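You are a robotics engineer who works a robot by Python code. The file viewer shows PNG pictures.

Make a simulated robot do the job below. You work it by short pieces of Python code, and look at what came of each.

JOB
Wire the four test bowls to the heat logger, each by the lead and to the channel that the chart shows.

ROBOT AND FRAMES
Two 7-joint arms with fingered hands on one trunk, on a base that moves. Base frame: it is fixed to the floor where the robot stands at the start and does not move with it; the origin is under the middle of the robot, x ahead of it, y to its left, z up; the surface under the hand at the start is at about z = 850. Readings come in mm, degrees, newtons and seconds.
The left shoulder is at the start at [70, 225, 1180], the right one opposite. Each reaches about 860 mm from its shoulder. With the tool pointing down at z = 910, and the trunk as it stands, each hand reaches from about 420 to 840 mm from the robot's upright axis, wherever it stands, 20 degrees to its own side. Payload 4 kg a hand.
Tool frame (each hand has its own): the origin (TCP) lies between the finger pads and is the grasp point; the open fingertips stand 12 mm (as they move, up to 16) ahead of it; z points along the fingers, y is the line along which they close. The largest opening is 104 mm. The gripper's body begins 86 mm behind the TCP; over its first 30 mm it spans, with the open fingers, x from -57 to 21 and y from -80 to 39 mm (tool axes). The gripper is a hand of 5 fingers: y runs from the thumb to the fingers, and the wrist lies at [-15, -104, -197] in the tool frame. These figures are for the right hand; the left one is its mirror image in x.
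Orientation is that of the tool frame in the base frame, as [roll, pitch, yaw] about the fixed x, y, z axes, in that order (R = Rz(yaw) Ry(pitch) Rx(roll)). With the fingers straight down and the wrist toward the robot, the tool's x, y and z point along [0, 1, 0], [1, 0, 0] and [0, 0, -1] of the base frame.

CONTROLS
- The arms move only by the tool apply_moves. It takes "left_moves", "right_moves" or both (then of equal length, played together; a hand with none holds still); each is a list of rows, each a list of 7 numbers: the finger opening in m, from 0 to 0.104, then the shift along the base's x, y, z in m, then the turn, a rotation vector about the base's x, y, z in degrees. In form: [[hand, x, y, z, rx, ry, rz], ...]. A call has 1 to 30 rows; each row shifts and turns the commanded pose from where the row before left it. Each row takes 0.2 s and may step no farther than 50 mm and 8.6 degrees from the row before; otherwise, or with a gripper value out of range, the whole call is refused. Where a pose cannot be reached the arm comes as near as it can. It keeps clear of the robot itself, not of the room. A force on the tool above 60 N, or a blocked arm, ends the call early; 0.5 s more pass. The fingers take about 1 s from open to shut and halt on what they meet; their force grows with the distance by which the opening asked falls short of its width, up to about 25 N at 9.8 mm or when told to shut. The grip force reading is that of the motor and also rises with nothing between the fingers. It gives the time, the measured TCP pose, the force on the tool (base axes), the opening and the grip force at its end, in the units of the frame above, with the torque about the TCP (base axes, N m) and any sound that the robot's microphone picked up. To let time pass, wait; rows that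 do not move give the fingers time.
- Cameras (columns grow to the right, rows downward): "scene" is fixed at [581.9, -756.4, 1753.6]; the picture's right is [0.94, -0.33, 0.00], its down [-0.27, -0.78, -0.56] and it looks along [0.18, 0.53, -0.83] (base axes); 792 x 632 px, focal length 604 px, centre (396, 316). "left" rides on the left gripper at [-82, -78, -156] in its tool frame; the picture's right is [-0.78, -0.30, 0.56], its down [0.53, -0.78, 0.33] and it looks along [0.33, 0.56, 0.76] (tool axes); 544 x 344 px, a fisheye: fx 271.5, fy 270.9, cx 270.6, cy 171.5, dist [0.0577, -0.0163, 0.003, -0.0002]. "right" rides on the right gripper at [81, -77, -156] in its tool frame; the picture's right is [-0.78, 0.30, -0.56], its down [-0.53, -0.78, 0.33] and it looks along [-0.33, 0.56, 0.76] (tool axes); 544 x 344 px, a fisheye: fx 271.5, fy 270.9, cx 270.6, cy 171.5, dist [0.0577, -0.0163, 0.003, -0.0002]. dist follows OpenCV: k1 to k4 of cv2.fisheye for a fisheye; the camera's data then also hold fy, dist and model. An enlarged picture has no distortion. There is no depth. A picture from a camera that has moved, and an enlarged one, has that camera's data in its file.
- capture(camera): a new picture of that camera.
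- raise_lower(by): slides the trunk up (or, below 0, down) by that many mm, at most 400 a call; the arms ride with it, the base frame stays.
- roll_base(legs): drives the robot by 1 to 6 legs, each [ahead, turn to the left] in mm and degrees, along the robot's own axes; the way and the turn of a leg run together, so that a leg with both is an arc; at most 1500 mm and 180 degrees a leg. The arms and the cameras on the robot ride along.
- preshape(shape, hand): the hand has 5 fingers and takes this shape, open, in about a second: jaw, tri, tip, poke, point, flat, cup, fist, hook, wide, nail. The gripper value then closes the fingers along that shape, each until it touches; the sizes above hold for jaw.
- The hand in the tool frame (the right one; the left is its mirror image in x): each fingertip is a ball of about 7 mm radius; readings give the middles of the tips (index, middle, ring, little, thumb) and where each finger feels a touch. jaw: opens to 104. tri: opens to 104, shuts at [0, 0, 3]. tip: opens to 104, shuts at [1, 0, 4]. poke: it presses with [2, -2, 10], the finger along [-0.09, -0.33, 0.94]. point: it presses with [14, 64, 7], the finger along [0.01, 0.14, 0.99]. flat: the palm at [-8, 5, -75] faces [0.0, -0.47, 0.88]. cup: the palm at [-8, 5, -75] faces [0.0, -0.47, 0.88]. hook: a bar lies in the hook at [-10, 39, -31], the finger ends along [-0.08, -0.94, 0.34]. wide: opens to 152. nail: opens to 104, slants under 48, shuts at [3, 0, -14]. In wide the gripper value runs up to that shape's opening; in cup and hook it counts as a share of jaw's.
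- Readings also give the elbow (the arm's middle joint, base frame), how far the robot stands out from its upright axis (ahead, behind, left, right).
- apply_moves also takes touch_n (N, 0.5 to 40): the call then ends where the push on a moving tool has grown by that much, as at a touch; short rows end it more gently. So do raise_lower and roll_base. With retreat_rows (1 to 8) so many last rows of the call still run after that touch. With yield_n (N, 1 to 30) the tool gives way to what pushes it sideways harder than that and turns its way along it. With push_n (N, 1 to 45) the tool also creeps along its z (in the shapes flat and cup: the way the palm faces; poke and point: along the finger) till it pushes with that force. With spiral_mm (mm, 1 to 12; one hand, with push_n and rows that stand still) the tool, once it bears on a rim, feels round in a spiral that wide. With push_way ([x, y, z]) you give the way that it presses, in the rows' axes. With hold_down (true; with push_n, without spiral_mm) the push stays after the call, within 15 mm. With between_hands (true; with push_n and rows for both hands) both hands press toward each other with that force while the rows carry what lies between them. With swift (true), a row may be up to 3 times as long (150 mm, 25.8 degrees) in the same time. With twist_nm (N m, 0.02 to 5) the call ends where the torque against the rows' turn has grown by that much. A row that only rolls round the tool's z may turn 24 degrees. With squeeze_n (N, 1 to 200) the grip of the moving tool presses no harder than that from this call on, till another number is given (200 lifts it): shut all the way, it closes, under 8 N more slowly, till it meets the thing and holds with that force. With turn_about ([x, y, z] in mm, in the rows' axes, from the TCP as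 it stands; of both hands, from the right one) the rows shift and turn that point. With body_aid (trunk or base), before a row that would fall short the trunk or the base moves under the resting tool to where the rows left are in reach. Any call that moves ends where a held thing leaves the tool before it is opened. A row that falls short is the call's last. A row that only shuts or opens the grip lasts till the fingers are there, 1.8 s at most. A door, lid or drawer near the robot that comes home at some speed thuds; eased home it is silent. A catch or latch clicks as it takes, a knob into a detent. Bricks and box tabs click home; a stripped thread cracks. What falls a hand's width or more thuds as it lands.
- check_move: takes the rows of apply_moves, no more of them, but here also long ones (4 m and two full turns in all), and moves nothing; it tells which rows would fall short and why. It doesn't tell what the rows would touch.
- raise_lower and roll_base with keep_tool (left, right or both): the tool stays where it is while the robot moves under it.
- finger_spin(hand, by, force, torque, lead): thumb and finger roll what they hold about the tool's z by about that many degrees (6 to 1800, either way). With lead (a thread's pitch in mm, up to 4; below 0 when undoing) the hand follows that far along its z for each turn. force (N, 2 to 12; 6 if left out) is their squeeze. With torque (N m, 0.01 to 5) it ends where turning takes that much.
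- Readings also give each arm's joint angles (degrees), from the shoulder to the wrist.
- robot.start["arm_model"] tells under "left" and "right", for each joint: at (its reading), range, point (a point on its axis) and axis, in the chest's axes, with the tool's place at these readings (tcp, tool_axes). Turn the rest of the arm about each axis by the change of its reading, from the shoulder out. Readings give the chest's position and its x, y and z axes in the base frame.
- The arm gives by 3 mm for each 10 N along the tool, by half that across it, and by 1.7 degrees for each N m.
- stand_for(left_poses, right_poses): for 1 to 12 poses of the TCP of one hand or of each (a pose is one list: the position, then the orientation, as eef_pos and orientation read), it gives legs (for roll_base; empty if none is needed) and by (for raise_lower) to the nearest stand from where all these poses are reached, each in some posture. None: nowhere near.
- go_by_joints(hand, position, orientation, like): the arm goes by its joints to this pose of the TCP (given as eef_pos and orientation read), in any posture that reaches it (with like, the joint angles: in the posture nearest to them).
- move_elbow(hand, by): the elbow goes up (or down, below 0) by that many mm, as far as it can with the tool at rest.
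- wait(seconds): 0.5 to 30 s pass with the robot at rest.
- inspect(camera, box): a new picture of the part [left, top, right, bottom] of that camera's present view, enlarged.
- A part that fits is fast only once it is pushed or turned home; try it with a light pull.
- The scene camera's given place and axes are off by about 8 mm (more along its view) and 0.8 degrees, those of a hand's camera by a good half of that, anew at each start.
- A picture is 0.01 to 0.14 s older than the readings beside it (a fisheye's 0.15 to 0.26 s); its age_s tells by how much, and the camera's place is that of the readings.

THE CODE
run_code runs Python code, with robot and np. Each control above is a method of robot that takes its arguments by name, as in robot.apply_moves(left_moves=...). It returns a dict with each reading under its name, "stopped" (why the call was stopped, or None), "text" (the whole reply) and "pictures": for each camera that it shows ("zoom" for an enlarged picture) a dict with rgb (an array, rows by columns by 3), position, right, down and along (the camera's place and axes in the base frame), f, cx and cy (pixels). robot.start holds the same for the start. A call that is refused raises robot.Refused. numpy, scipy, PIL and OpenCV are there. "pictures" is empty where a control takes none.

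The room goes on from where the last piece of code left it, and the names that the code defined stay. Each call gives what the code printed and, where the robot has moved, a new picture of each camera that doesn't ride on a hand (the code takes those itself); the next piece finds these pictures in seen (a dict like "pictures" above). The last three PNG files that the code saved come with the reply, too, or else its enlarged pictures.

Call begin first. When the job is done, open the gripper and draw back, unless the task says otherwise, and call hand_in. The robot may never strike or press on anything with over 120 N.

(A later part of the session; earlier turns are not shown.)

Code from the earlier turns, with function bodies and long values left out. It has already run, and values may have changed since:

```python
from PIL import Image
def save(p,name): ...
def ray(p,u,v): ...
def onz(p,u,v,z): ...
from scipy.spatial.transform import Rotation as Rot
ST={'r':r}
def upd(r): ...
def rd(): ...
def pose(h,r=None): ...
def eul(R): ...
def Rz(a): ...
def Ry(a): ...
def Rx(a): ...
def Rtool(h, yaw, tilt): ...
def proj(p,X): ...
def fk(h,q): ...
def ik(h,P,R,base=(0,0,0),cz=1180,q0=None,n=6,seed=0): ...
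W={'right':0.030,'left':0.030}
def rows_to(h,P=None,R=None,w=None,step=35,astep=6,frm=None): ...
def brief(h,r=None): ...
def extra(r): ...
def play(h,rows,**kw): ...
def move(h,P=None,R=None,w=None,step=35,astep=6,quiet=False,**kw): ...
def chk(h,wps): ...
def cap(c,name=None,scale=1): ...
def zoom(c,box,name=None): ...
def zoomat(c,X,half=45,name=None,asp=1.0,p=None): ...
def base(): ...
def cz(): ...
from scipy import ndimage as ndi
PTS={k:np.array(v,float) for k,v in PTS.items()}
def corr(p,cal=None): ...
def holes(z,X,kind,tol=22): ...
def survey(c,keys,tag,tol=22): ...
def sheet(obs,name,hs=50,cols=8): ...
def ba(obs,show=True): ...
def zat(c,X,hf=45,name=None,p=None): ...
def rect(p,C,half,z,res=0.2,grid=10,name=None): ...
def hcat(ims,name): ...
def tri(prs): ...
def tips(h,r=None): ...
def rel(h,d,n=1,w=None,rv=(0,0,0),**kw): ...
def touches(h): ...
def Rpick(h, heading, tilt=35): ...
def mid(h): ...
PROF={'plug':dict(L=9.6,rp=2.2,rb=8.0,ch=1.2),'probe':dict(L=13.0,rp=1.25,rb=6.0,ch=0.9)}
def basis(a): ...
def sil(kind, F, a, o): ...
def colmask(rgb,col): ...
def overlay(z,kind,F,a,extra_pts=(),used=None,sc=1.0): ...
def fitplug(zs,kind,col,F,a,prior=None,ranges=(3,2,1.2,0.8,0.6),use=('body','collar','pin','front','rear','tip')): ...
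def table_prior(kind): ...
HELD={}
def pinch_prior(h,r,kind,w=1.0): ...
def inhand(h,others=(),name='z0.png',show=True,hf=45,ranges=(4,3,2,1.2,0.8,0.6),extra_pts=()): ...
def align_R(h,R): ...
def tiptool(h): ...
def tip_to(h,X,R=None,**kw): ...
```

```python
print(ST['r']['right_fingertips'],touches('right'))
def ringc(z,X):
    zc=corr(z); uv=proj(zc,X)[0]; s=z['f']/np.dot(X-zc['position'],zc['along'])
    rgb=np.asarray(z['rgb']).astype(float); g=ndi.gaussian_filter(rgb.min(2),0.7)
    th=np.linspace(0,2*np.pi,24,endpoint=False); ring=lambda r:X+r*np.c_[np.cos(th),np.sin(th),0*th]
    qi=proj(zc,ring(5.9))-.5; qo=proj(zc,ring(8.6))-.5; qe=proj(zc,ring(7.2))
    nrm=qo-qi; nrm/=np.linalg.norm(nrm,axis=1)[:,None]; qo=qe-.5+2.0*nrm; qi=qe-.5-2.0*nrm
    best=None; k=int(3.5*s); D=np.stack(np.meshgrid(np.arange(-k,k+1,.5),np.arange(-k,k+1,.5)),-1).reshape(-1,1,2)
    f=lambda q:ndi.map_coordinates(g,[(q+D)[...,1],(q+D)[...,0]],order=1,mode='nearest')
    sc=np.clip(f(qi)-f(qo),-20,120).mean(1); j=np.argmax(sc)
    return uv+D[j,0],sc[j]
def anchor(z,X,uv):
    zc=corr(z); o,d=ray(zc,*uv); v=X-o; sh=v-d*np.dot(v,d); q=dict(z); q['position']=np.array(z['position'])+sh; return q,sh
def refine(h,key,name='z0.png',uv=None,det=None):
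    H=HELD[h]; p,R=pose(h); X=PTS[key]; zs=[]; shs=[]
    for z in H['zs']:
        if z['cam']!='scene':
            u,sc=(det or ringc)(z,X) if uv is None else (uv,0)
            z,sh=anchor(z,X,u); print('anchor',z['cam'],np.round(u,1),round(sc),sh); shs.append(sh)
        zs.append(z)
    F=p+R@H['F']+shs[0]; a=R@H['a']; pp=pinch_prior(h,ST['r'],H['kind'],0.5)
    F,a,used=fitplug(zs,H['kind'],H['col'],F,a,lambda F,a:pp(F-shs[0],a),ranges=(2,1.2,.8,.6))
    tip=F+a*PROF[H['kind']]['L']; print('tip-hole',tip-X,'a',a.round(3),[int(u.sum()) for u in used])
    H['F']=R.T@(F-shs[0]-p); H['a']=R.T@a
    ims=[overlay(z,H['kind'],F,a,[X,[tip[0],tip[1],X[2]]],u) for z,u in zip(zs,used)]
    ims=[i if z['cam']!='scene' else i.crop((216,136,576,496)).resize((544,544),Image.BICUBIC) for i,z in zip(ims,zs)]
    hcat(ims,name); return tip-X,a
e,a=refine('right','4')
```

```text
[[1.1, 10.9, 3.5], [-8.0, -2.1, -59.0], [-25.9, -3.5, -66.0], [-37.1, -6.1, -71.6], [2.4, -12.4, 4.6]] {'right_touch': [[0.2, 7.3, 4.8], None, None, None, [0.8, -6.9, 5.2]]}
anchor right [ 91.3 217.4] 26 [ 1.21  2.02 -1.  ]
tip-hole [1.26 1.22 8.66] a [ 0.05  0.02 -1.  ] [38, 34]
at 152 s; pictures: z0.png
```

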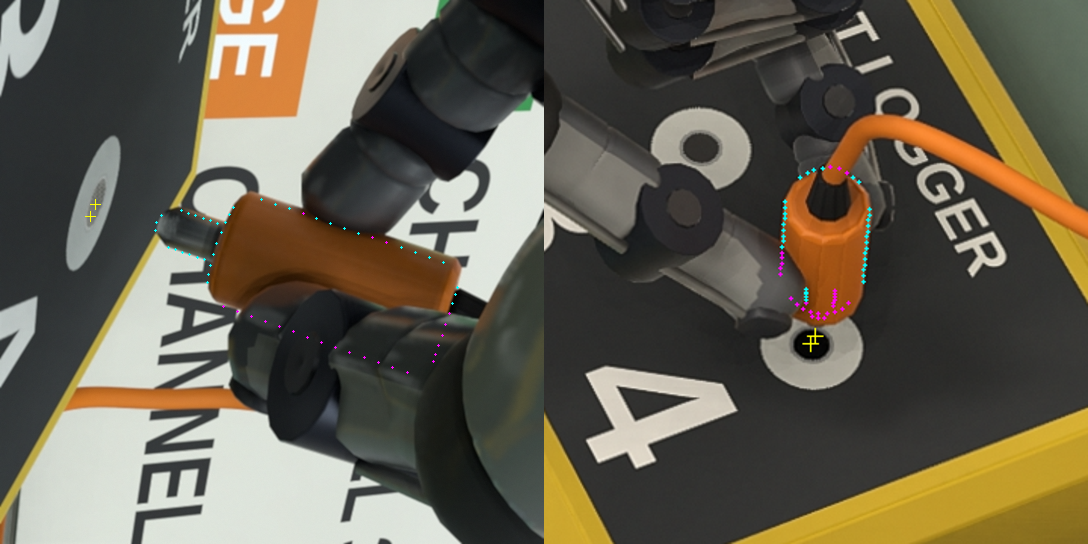

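```python
def ringc(z,X,rr=9.0):
    zc=corr(z); uv=proj(zc,X)[0]; s=z['f']/np.dot(X-zc['position'],zc['along'])
    rgb=np.asarray(z['rgb']).astype(float); g=ndi.gaussian_filter(rgb.min(2),0.9)
    th=np.linspace(0,2*np.pi,48,endpoint=False); qe=proj(zc,X+rr*np.c_[np.cos(th),np.sin(th),0*th])
    t=np.roll(qe,-1,0)-np.roll(qe,1,0); nrm=np.c_[t[:,1],-t[:,0]]; nrm/=np.linalg.norm(nrm,axis=1)[:,None]
    if (nrm*(qe-uv)).sum()<0: nrm=-nrm
    qo=qe-.5+1.5*nrm; qi=qe-.5-1.5*nrm
    k=int(3.5*s); D=np.stack(np.meshgrid(np.arange(-k,k+1,.5),np.arange(-k,k+1,.5)),-1).reshape(-1,1,2)
    f=lambda q:ndi.map_coordinates(g,[(q+D)[...,1],(q+D)[...,0]],order=1,mode='nearest')
    sc=np.clip(f(qi)-f(qo),-20,120).mean(1); j=np.argmax(sc)
    return uv+D[j,0],sc[j]
for rr in (8.5,9,9.3,9.6,10): print(rr,ringc(HELD['right']['zs'][0],PTS['4'],rr))
e,a=refine('right','4')
```

```text
8.5 (array([ 92.82, 207.45]), np.float64(50.76790228900643))
9 (array([ 94.32, 202.95]), np.float64(77.75282981251641))
9.3 (array([ 94.32, 202.45]), np.float64(73.27449461451883))
9.6 (array([ 95.32, 199.45]), np.float64(54.52097370694393))
10 (array([ 96.32, 195.95]), np.float64(41.029505217687095))
anchor right [ 94.3 202.9] 78 [ 0.1   0.47 -0.8 ]
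tip-hole [ 0.21 -0.77  8.78] a [ 0.04  0.01 -1.  ] [40, 34]
at 152 s; pictures: z0.png
```

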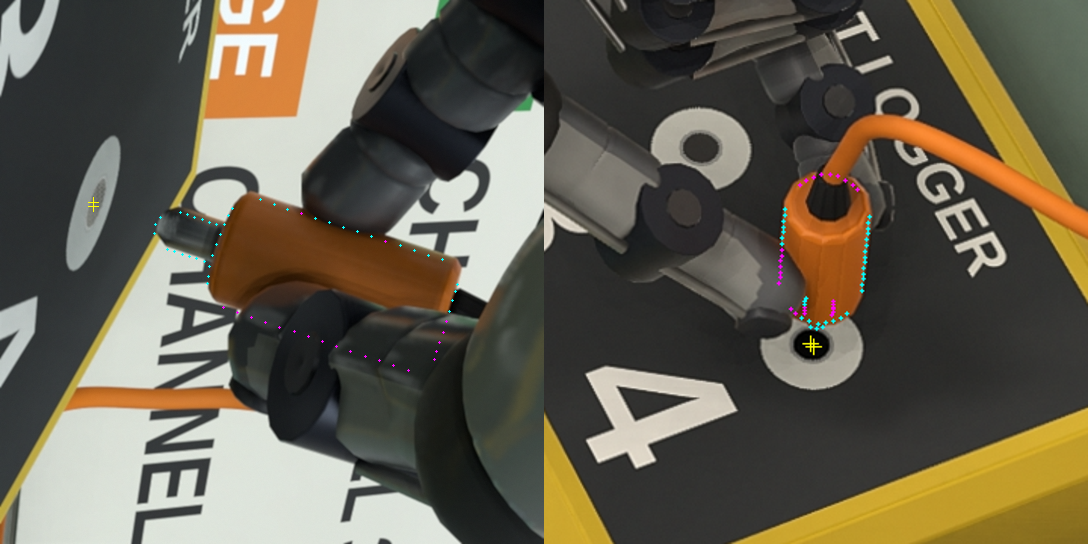

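```python
def meas(h,key,others=('scene',),hf=45,**kw):
    inhand(h,others,show=False,hf=hf,ranges=(3,2,1.2,.8)); return refine(h,key,**kw)
def correct(h,e,a,dz,n=3,rot=True):
    # shift so that the tip is over the hole, turn the plug upright about its tip
    rv=np.degrees(np.cross(a,[0,0,-1.])) if rot else np.zeros(3)
    tp=pose(h)[1]@tiptool(h); sh=np.array([-e[0],-e[1],dz])-np.cross(np.radians(rv),tp)
    return rel(h,sh,n=n,rv=rv)
correct('right',e,a,-6); rd(); brief('right')
e,a=meas('right','4')
```

```text
right pos [840.9, -276.8, 929.3] ori [-176.2, 56.2, 123.2] F [0.01, -0.14, -0.47] w 7.0 g 10.4 q [94.0, 30.0, -120.0, 78.0, 27.0, -56.0, 34.0] elb [467.0, -377.0, 1188.0] stop None
anchor right [156.9 235.2] 65 [ 0.19  0.52 -0.65]
tip-hole [0.38 0.91 2.38] a [ 0.01  0.02 -1.  ] [39, 31]
at 154 s; pictures: scene, z0.png
```

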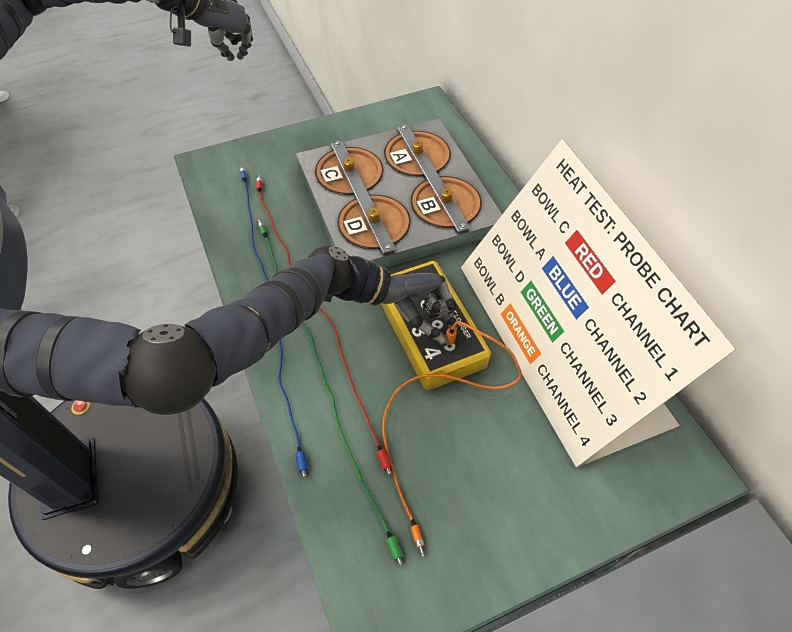

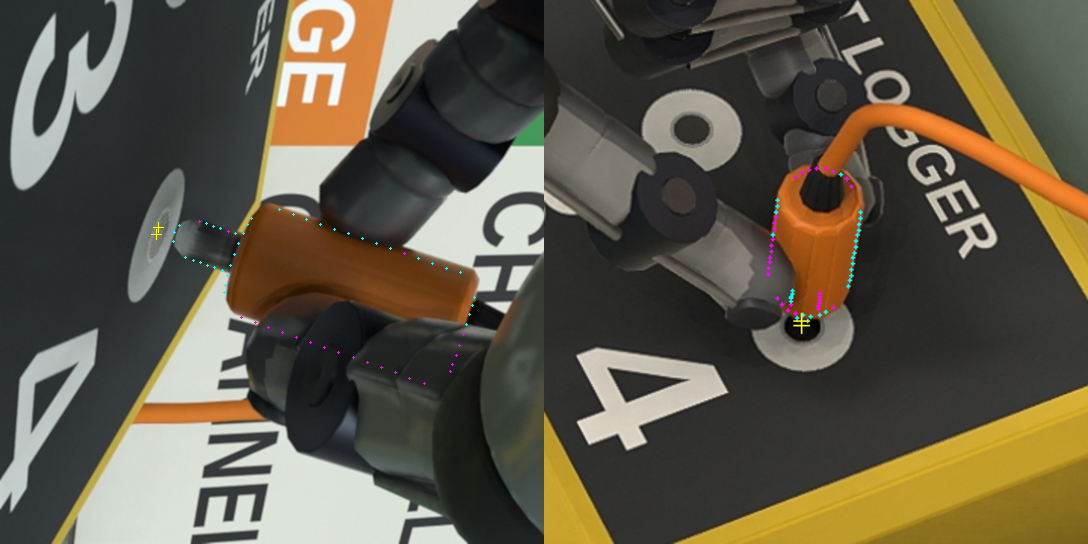

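```python
rel('right',(-0.3,-0.7,-1),n=1)
rel('right',(0,0,-8),n=8,touch_n=4); brief('right'); rd(); brief('right')
e,a=meas('right','4')
```

```text
>> stopped in row 8 (right hand): the force on the tool changed by as much as was asked; the commanded pose now lies on the row's line, as far along as the tool got
STOPPED stopped in row 8 (right hand): the force on the tool changed by as much as was asked; the commanded pose now lies on the row's line, as far along as the tool got
right pos [840.5, -279.4, 922.8] ori [-176.0, 56.3, 123.6] F [-0.1, 1.0, 1.7] w 7.1 g 25.2 q [93.0, 30.0, -119.0, 78.0, 26.0, -56.0, 35.0] elb [464.0, -379.0, 1181.0] stop stopped in row 8 (right hand): the force on the tool changed by as much as was asked; the commanded pose now lies on the row's line, as far along as the tool got
right pos [840.5, -279.4, 922.7] ori [-176.1, 56.2, 123.4] F [1.12, 1.32, 2.3] w 7.0 g 25.2 q [93.0, 30.0, -119.0, 78.0, 26.0, -56.0, 35.0] elb [464.0, -379.0, 1181.0] stop None
anchor right [210.4 225.4] 44 [ 0.02  0.33 -0.84]
tip-hole [-0.14 -1.01 -2.7 ] a [-0.01 -0.04 -1.  ] [27, 33]
at 158 s; pictures: scene, z0.png
```

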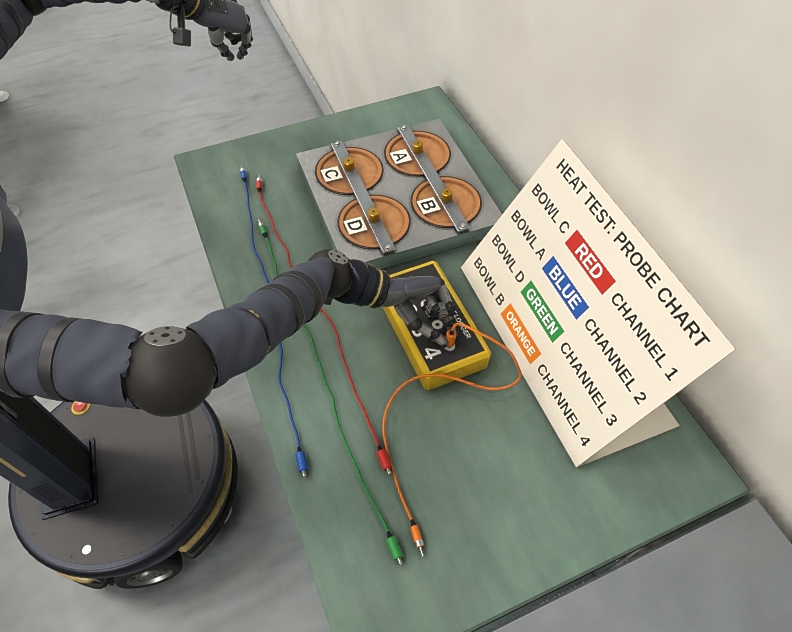

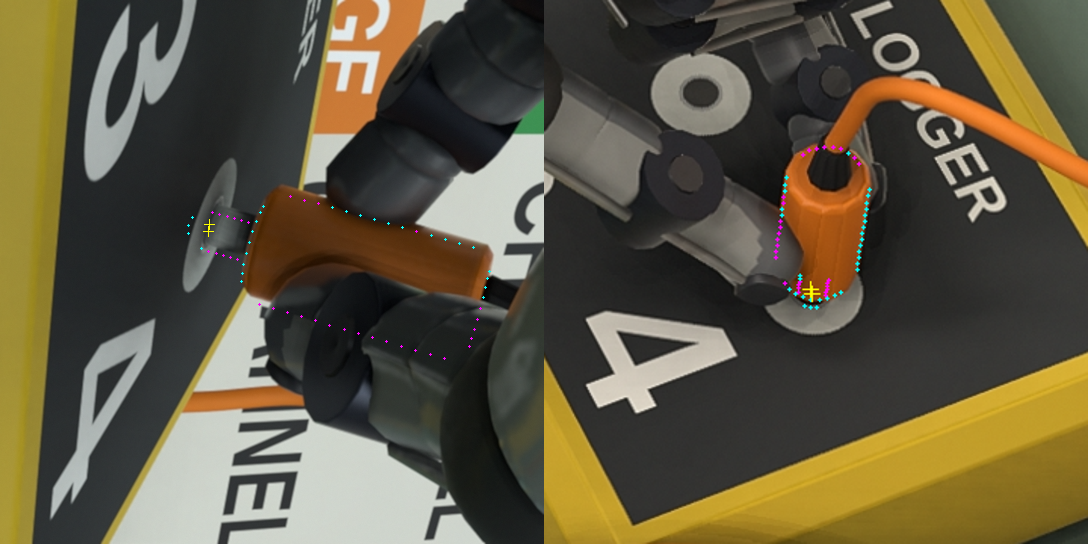

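```python
def mf(h): return np.array(ST['r'].get(h+'_mean force',ST['r'][h+'_ft_force']))
def step_in(h,d,**kw):
    rows=[[W[h],d[0]/2000,d[1]/2000,d[2]/2000,0,0,0]]*2+[[W[h],0,0,0,0,0,0]]*3
    r=play(h,rows,**kw); print('z',pose(h)[0],'F',mf(h),'w',r[h+'_gripper_width'],'g',r[h+'_grasp_force']); return r
for i in range(4):
    f=mf('right'); step_in('right',(np.clip(0.15*f[0],-.5,.5),np.clip(0.15*f[1],-.5,.5),-2))
    if mf('right')[2]>12: break
e,a=meas('right','4')
```

```text
z [ 840.8 -279.4  922.4] F [-0.16  0.93  3.68] w 7.0 g 25.0
z [ 840.6 -276.7  922.3] F [0.13 0.88 4.9 ] w 7.0 g 25.2
z [ 840.9 -277.3  920.7] F [-0.23  1.06  7.53] w 7.8 g 25.1
z [ 840.  -276.1  918.7] F [-0.33  0.56  8.35] w 7.8 g 24.8
anchor right [222.5 264.6] 45 [ 0.27  0.9  -1.66]
tip-hole [ 0.06 -0.67 -4.68] a [-0.01 -0.08 -1.  ] [27, 31]
at 162 s; pictures: scene, z0.png
```

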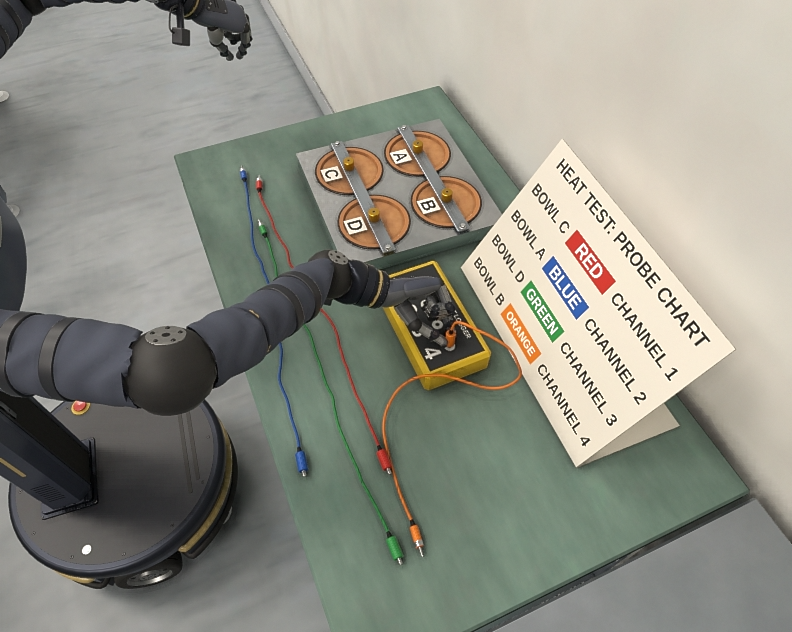

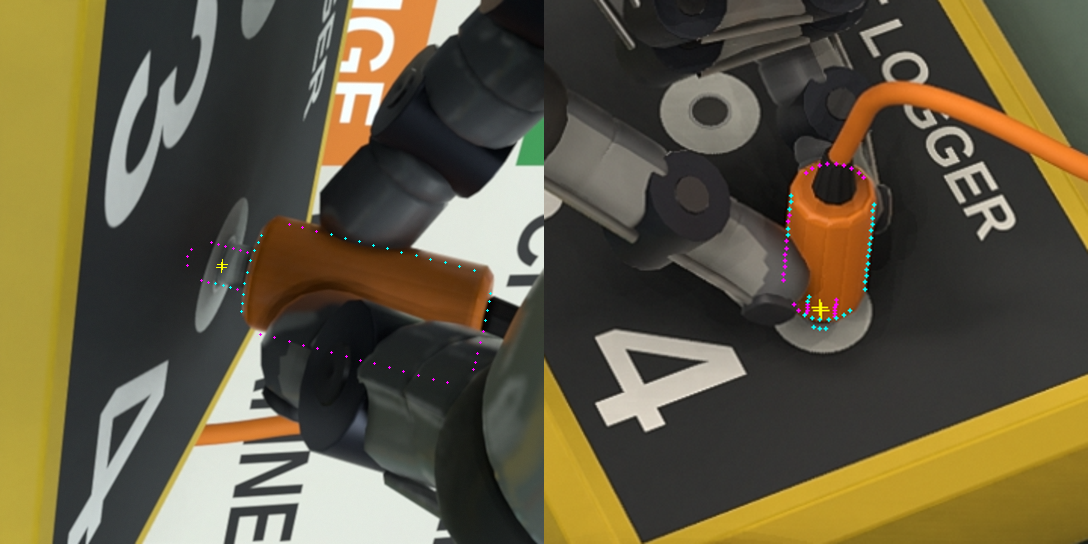

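```python
step_in('right',(-0.2,-1.6,-1))
for i in range(4):
    step_in('right',(0,-0.2,-2))
    if mf('right')[2]>14: break
print(touches('right'))
e,a=meas('right','4')
```

```text
z [ 840.  -276.4  918.4] F [0.49 1.19 8.87] w 7.9 g 25.3
  >> heard: snap
z [ 840.1 -279.   916.2] F [0.09 1.2  9.79] w 7.6 g 25.0
z [ 841.9 -278.6  915.4] F [-1.61  0.57 10.59] w 7.6 g 25.2
z [ 841.7 -278.7  915.1] F [-1.27  1.28 12.4 ] w 7.6 g 24.8
z [ 840.4 -277.9  914. ] F [-1.4   0.95 15.48] w 7.6 g 24.8
{'right_touch': [[-0.2, 7.1, 3.9], None, None, None, [-0.1, -6.4, 4.5]]}
anchor right [230.6 235.4] 19 [-0.08  0.06 -0.61]
tip-hole [-0.35 -1.03 -9.37] a [-0.01 -0.04 -1.  ] [22, 32]
at 168 s; pictures: scene, z0.png
```

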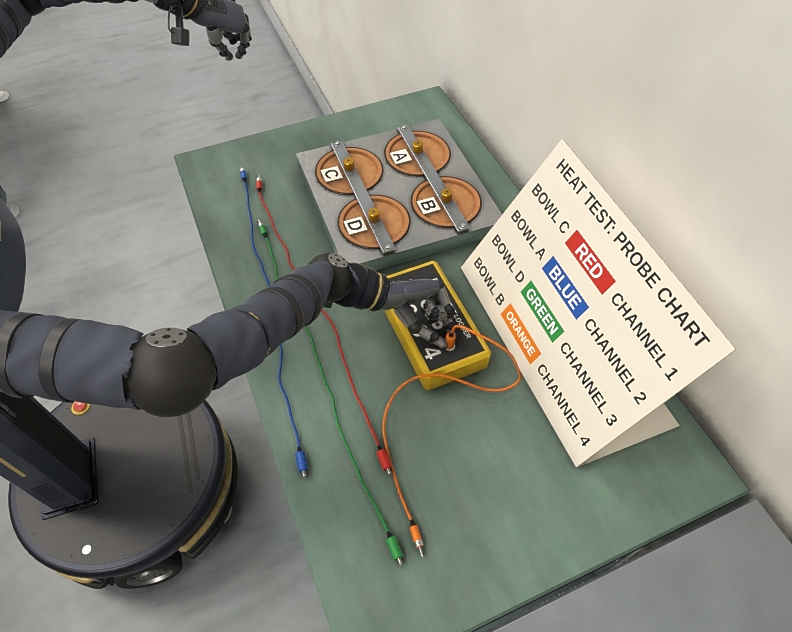

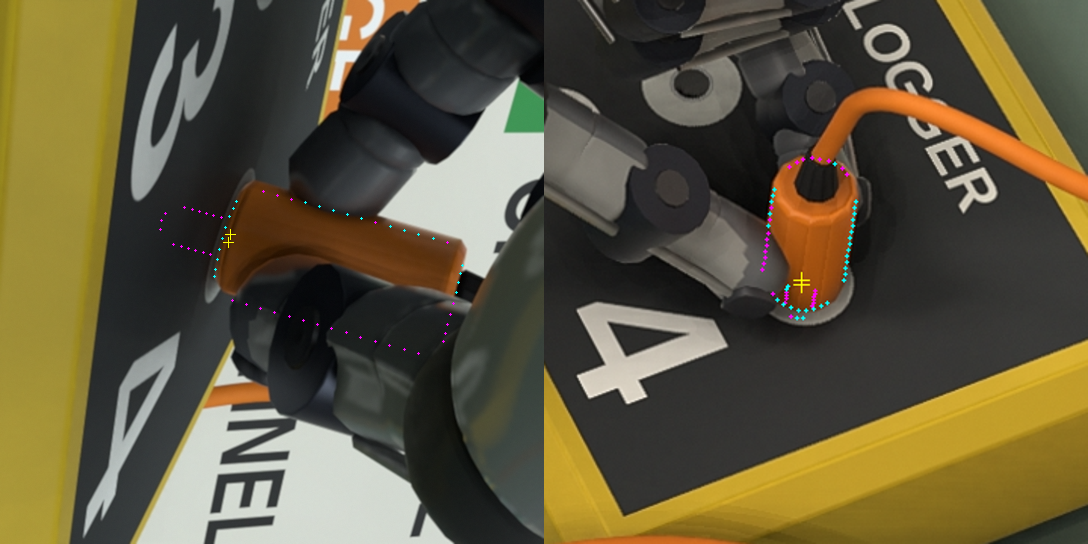

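```python
def unload(h,target=-2.0,mx=12):
    for i in range(mx):
        f=mf(h)
        if f[2]<target+0.6: break
        dz=float(np.clip((f[2]-target)*0.5,0.6,3.5)); step_in(h,(np.clip(0.25*f[0],-.5,.5),np.clip(0.25*f[1],-.5,.5),dz))
unload('right',-2.0)
e,a=meas('right','4')
```

```text
z [ 839.6 -279.4  915.4] F [-0.73  1.25 10.14] w 7.6 g 25.2
z [ 838.4 -277.9  910.5] F [-2.02  4.27  2.59] w 1.8 g 5.6
z [ 839.4 -278.2  911.8] F [-0.76  3.2  -2.04] w 1.6 g 24.8
anchor right [273.2 247.4] 30 [-0.15  0.45 -2.27]
tip-hole [  7.34  -2.8  -13.23] a [ 0.29 -0.03 -0.96] [3, 18]
at 172 s; pictures: scene, z0.png
```

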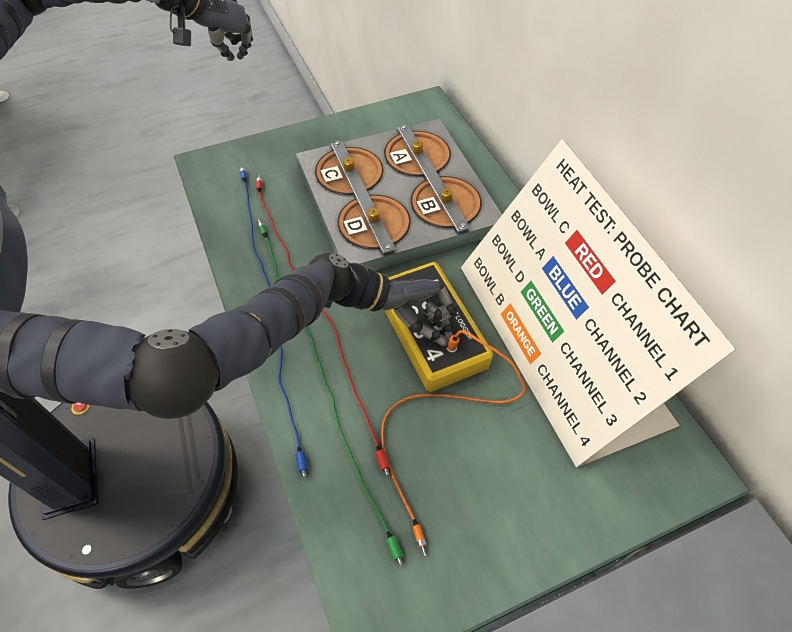

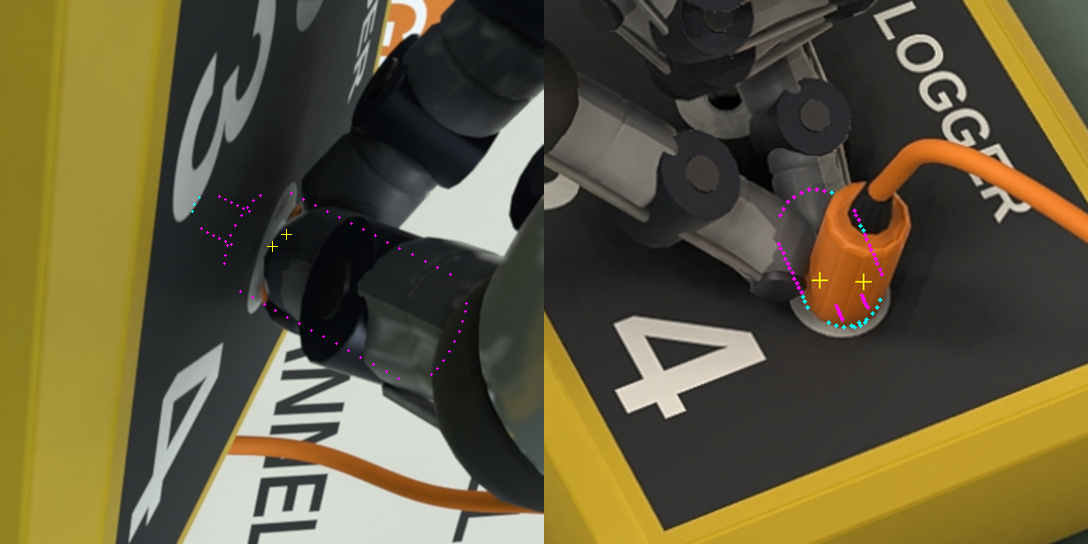

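```python
print(touches('right'))
def backdir(h):
    v=-pose(h)[1][:,2]; v[2]=0; return v/np.linalg.norm(v)
b=backdir('right')
rel('right',b*8+[0,0,1],n=4); brief('right')
rel('right',b*20+[0,0,8],n=4); rel('right',(0,0,0),n=3,w=0.03); rd(); brief('right')
z1=zat('right',PTS['4']+[0,0,10],45); z2=zoom('scene',[390,270,494,374])
hcat([z1,z2],'z0.png')
```

```text
{'right_touch': [[-3.0, 6.0, 9.2], None, None, None, [-1.9, -4.8, 9.1]]}
  >> stopped in row 4 (right hand): the held thing left the tool; the commanded pose is now the measured one
STOPPED stopped in row 4 (right hand): the held thing left the tool; the commanded pose is now the measured one
right pos [837.0, -276.0, 916.7] ori [-175.7, 56.0, 123.7] F [-0.1, 0.1, -0.7] w 1.5 g 18.8 q [92.0, 30.0, -118.0, 79.0, 25.0, -57.0, 35.0] elb [463.0, -377.0, 1179.0] stop stopped in row 4 (right hand): the held thing left the tool; the commanded pose is now the measured one
right pos [827.1, -257.6, 923.3] ori [-175.7, 56.0, 123.7] F [0.23, -0.18, 0.18] w 28.5 g 0.1 q [92.0, 30.0, -118.0, 81.0, 25.0, -60.0, 35.0] elb [464.0, -375.0, 1183.0] stop None
at 177 s; pictures: scene, z0.png
```

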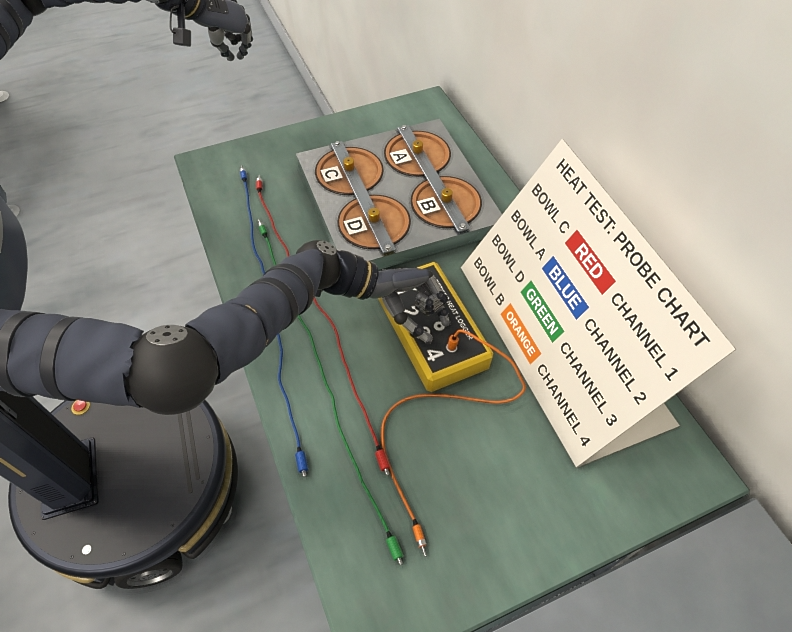

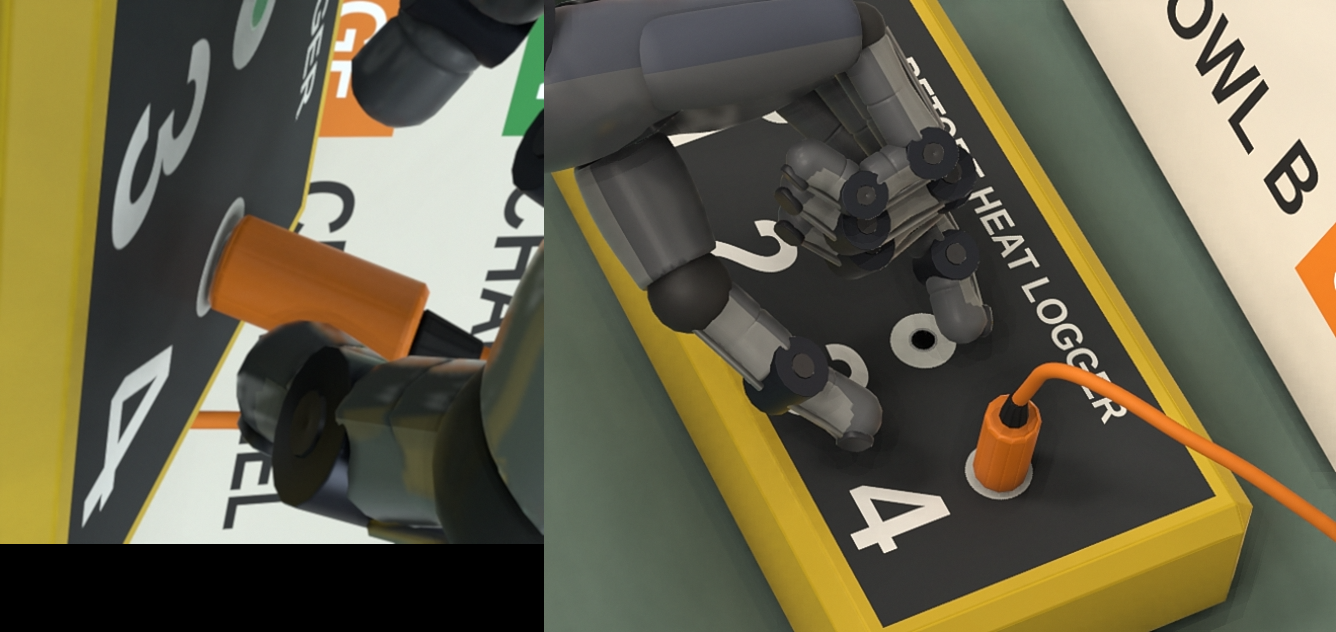

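```python
rel('right',b*45+[0,0,12],n=4); rd()
rel('right',(0,0,0),n=1)
z1=zat('right',PTS['4']+[3,-3,10],45); z2=zat('scene',PTS['4']+[3,-3,10],52)
def relog(keys,cam='scene'):
    # re-locate the logger from the sockets seen free in the scene camera
    A=[];B=[]
    for k in keys:
        z=zat(cam,PTS[k],52 if cam=='scene' else 45); d=holes(z,PTS[k],'ring',14)
        if d: A.append(PTS[k][:2]); B.append(onz(corr(z),*d[1],PTS[k][2])[:2]); print(k,B[-1],B[-1]-A[-1])
    A=np.array(A);B=np.array(B)
    if len(A)==0: print('none seen'); return
    ang=0
    if len(A)>1:
        a_=A-A.mean(0);b_=B-B.mean(0); ang=np.degrees(np.arctan2((a_[:,0]*b_[:,1]-a_[:,1]*b_[:,0]).sum(),(a_*b_).sum()))
    for k in '1234': PTS[k]=np.r_[Rz(ang)[:2,:2]@(PTS[k][:2]-A.mean(0))+B.mean(0),PTS[k][2]]
    print('turn',round(ang,2),{k:PTS[k].round(1).tolist() for k in '1234'})
PTS0={k:v.copy() for k,v in PTS.items()}
F,a,used=fitplug([z1,z2],'plug','o',PTS['4']+[3,-3,0.5],(0,0.05,-1),use=('body','front','rear'))
print(F,a,np.degrees(np.arccos(-a[2])))
hcat([overlay(z1,'plug',F,a,(),used[0]),overlay(z2,'plug',F,a,(),used[1]).crop((216,136,576,496)).resize((544,544),Image.BICUBIC)],'z0.png')
```

```text
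[ 846.13 -289.29  900.61] [-0.03  0.05 -1.  ] 3.0644130397505944
at 179 s; pictures: scene, z0.png
```

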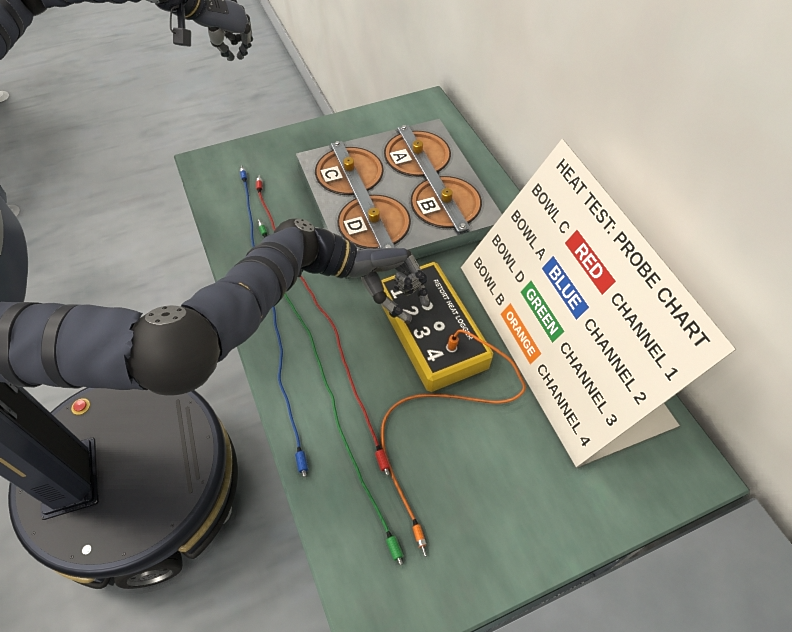

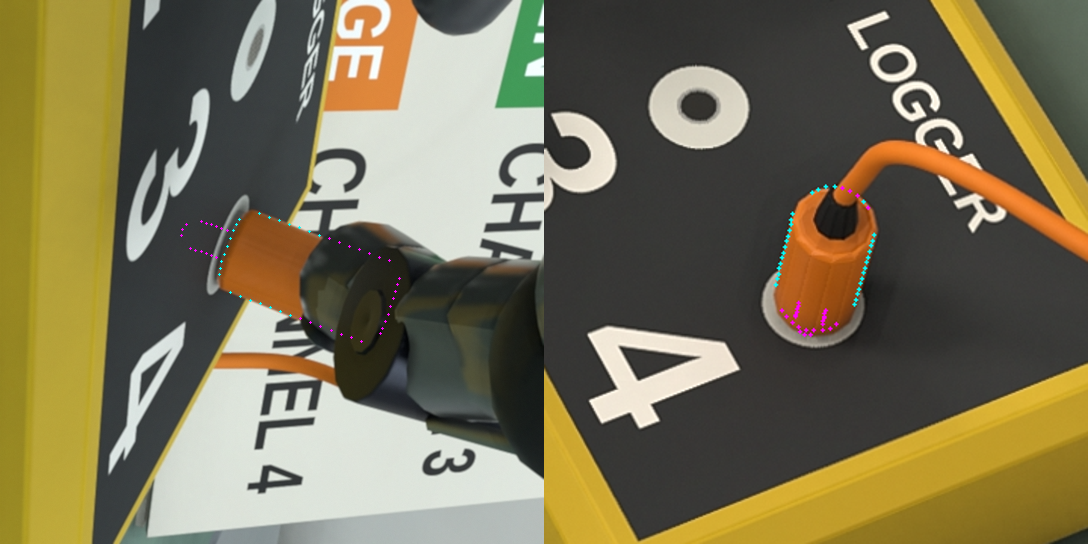

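```python
relog('23')
R=Rtool('right',30,55)
Cc=F-18*a-np.array([0,0,0.6])
Pt=Cc-R@np.array([0.5,0,2.0])
b=-R[:,2].copy(); b[2]=0; b/=np.linalg.norm(b)
move('right',Pt+b*25+[0,0,3],R,w=0.028,step=12,quiet=True); rd()
move('right',Pt,R,step=4,touch_n=2); rd()
HELD['right']=dict(kind='plug',col='o',F=R.T@(F-Pt),a=R.T@a)
p,Rr=pose('right'); HELD['right'].update(F=Rr.T@(F-p),a=Rr.T@a)
z1=zat('right',F-10*a,45); z2=zat('scene',F-10*a,52)
hcat([overlay(z1,'plug',F,a,tips('right')[[0,4]]),overlay(z2,'plug',F,a,tips('right')[[0,4]]).crop((216,136,576,496)).resize((544,544),Image.BICUBIC)],'z0.png')
print(Rr.T@(Cc-p),ST['r']['right_fingertips'])
```

```text
3 [ 841.66 -242.89] [ 1.79 -3.61]
turn 0 {'1': [833.7, -151.2, 899.6], '2': [837.6, -197.0, 899.6], '3': [841.7, -242.9, 899.6], '4': [845.6, -288.7, 899.6]}
right pos [847.5, -287.6, 919.5] ori [-179.5, 54.8, 120.2] F [-0.9, -0.5, -0.3] w 27.9 g 0.3 q [92.0, 32.0, -118.0, 77.0, 24.0, -54.0, 36.0] elb [462.0, -386.0, 1176.0] stop None
   err 2.0 0.4
[ 0.16 -1.94  2.42] [[-0.3, 21.5, 4.0], [-7.6, -1.8, -46.5], [-24.4, -7.0, -55.7], [-36.0, -9.7, -61.9], [0.4, -21.7, 1.9]]
at 183 s; pictures: scene, z0.png
```

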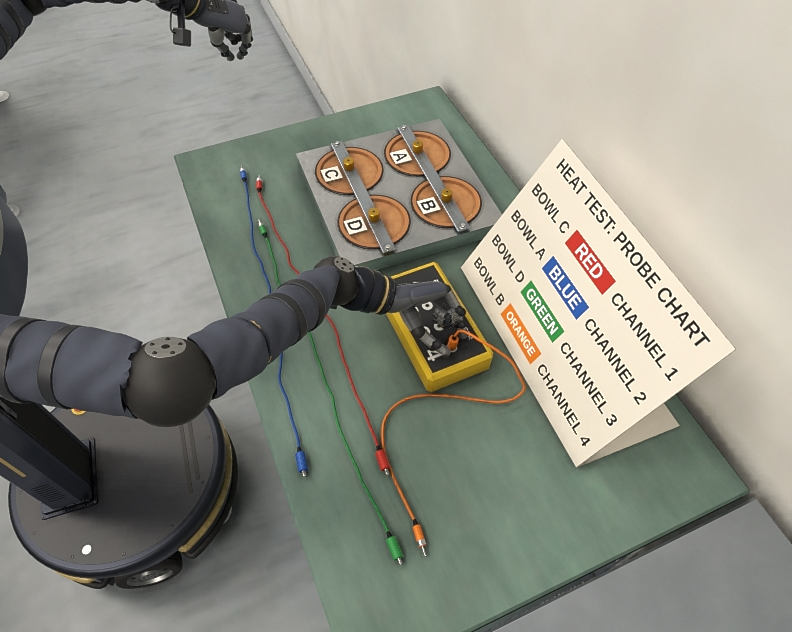

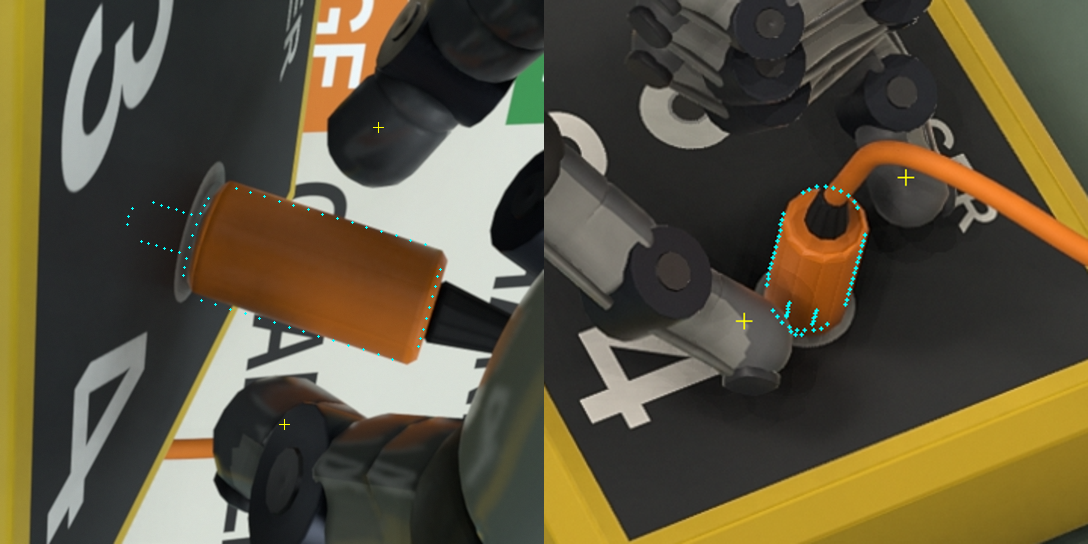

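```python
Rr=pose('right')[1]; rel('right',Rr@np.array([0,-1.5,0]),n=1)
rel('right',(0,0,0),n=2,w=0.018)
rel('right',(0,0,0),n=4,w=0.0,squeeze_n=18); brief('right'); print(touches('right'))
for i in range(6):
    f=mf('right'); step_in('right',(np.clip(0.25*f[0],-.5,.5),np.clip(0.25*f[1],-.5,.5),-2.5))
    if mf('right')[2]>11: break
za_=zat('right',PTS['4']+[0,0,10],45)
unload('right',-2.0)
zb_=zat('right',PTS['4']+[0,0,10],45)
hcat([za_,zb_],'z0.png')
```

```text
right pos [845.9, -288.8, 919.9] ori [-179.7, 55.0, 120.2] F [-0.01, -0.12, 0.14] w 9.5 g 17.7 q [92.0, 32.0, -118.0, 77.0, 24.0, -54.0, 36.0] elb [459.0, -385.0, 1178.0] stop None
{'right_touch': [[1.6, 8.2, 2.9], None, None, None, [1.3, -5.8, 1.4]]}
z [ 846.4 -288.5  919.3] F [-0.25 -0.75  3.06] w 9.5 g 18.1
z [ 845.9 -289.7  918.6] F [ 0.46 -0.35  5.69] w 9.6 g 18.0
z [ 846.2 -289.8  918.2] F [0.87 0.03 7.08] w 9.5 g 17.9
z [ 846.2 -289.2  917.3] F [-0.34 -1.75  9.94] w 9.1 g 18.0
z [ 847.3 -288.9  915.8] F [ 0.8  -1.61 12.58] w 9.4 g 18.1
z [ 846.3 -288.9  916.3] F [1.65 0.11 8.88] w 9.5 g 17.9
z [ 846.4 -289.   916.8] F [0.3  0.06 4.56] w 9.5 g 18.2
z [ 846.7 -290.2  919.1] F [1.09 0.37 1.46] w 9.5 g 18.6
z [ 847.6 -293.   920.3] F [-0.07 -0.56  0.1 ] w 9.4 g 17.9
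z [ 847.6 -291.2  920.7] F [ 1.01 -3.17 -0.13] w 9.0 g 18.3
z [ 847.2 -292.7  921.1] F [ 1.17 -3.12 -1.03] w 5.7 g 12.0
z [ 847.6 -292.6  921.4] F [ 0.07 -3.49 -0.99] w 5.7 g 18.2
z [ 847.6 -292.5  921.4] F [ 0.46 -3.14 -1.79] w 5.7 g 17.8
at 203 s; pictures: scene, z0.png
```

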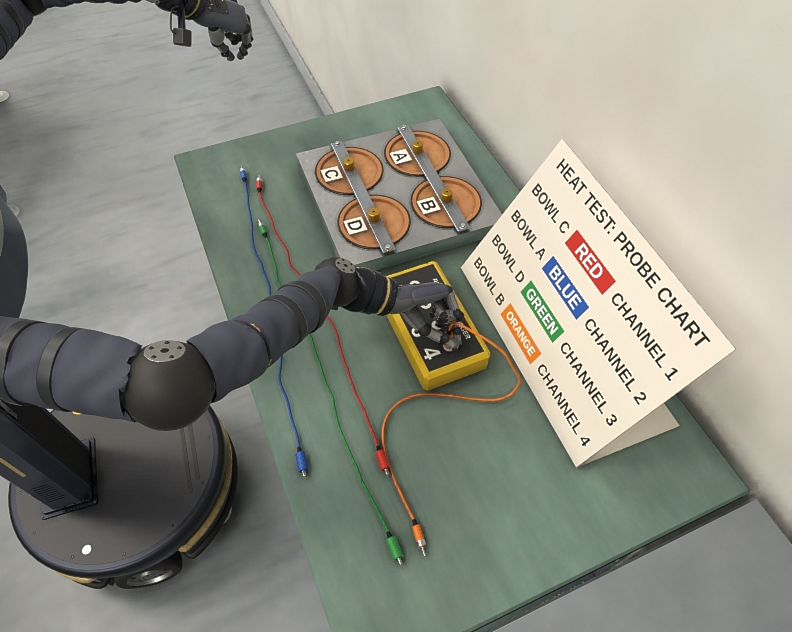

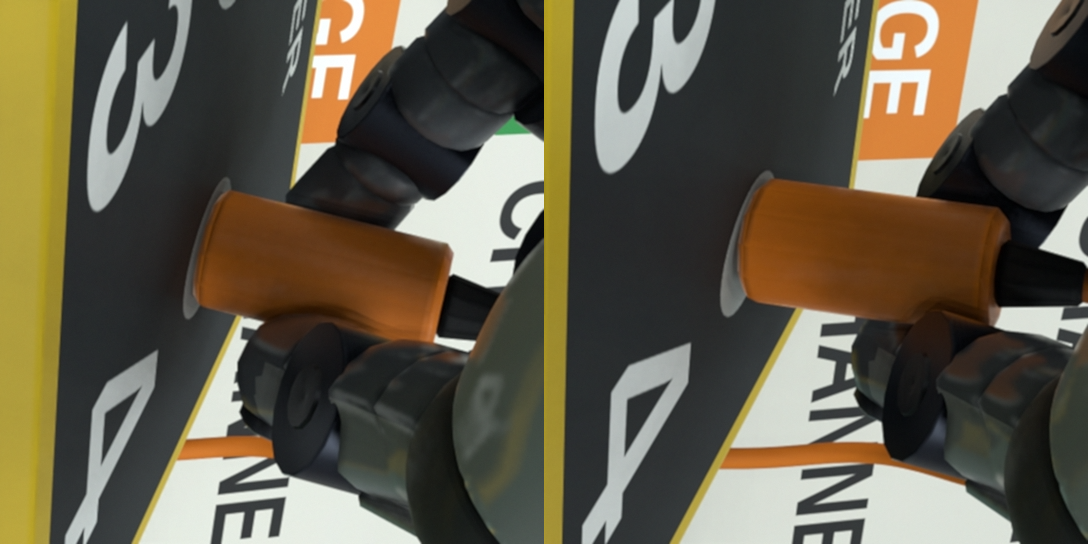

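```python
rel('right',(0,0,0),n=3,w=0.028); brief('right')
b=backdir('right'); rel('right',b*6,n=2); rd(); brief('right')
z1=zat('right',PTS['4']+[0,0,10],45); z2=zat('scene',PTS['4']+[0,0,10],52)
F,a,used=fitplug([z1,z2],'plug','o',PTS['4']+[-3,4,0.5],(0,0.0,-1),use=('body','front','rear'),ranges=(5,3,2,1.2,.8))
print(F,a,np.degrees(np.arccos(-a[2])))
hcat([overlay(z1,'plug',F,a,(),used[0]),overlay(z2,'plug',F,a,(),used[1]).crop((216,136,576,496)).resize((544,544),Image.BICUBIC)],'z0.png')
```

```text
right pos [846.7, -292.7, 922.6] ori [-179.6, 54.9, 120.1] F [0.23, -1.03, -0.33] w 28.1 g 0.0 q [92.0, 32.0, -117.0, 77.0, 24.0, -53.0, 35.0] elb [459.0, -385.0, 1178.0] stop None
right pos [844.7, -287.0, 924.3] ori [-179.7, 54.9, 119.9] F [0.14, 0.07, -0.29] w 27.8 g 0.1 q [92.0, 32.0, -117.0, 78.0, 24.0, -54.0, 35.0] elb [459.0, -385.0, 1178.0] stop None
[ 842.15 -285.79  901.07] [-0.02 -0.06 -1.  ] 3.4608022006326182
at 205 s; pictures: scene, z0.png
```

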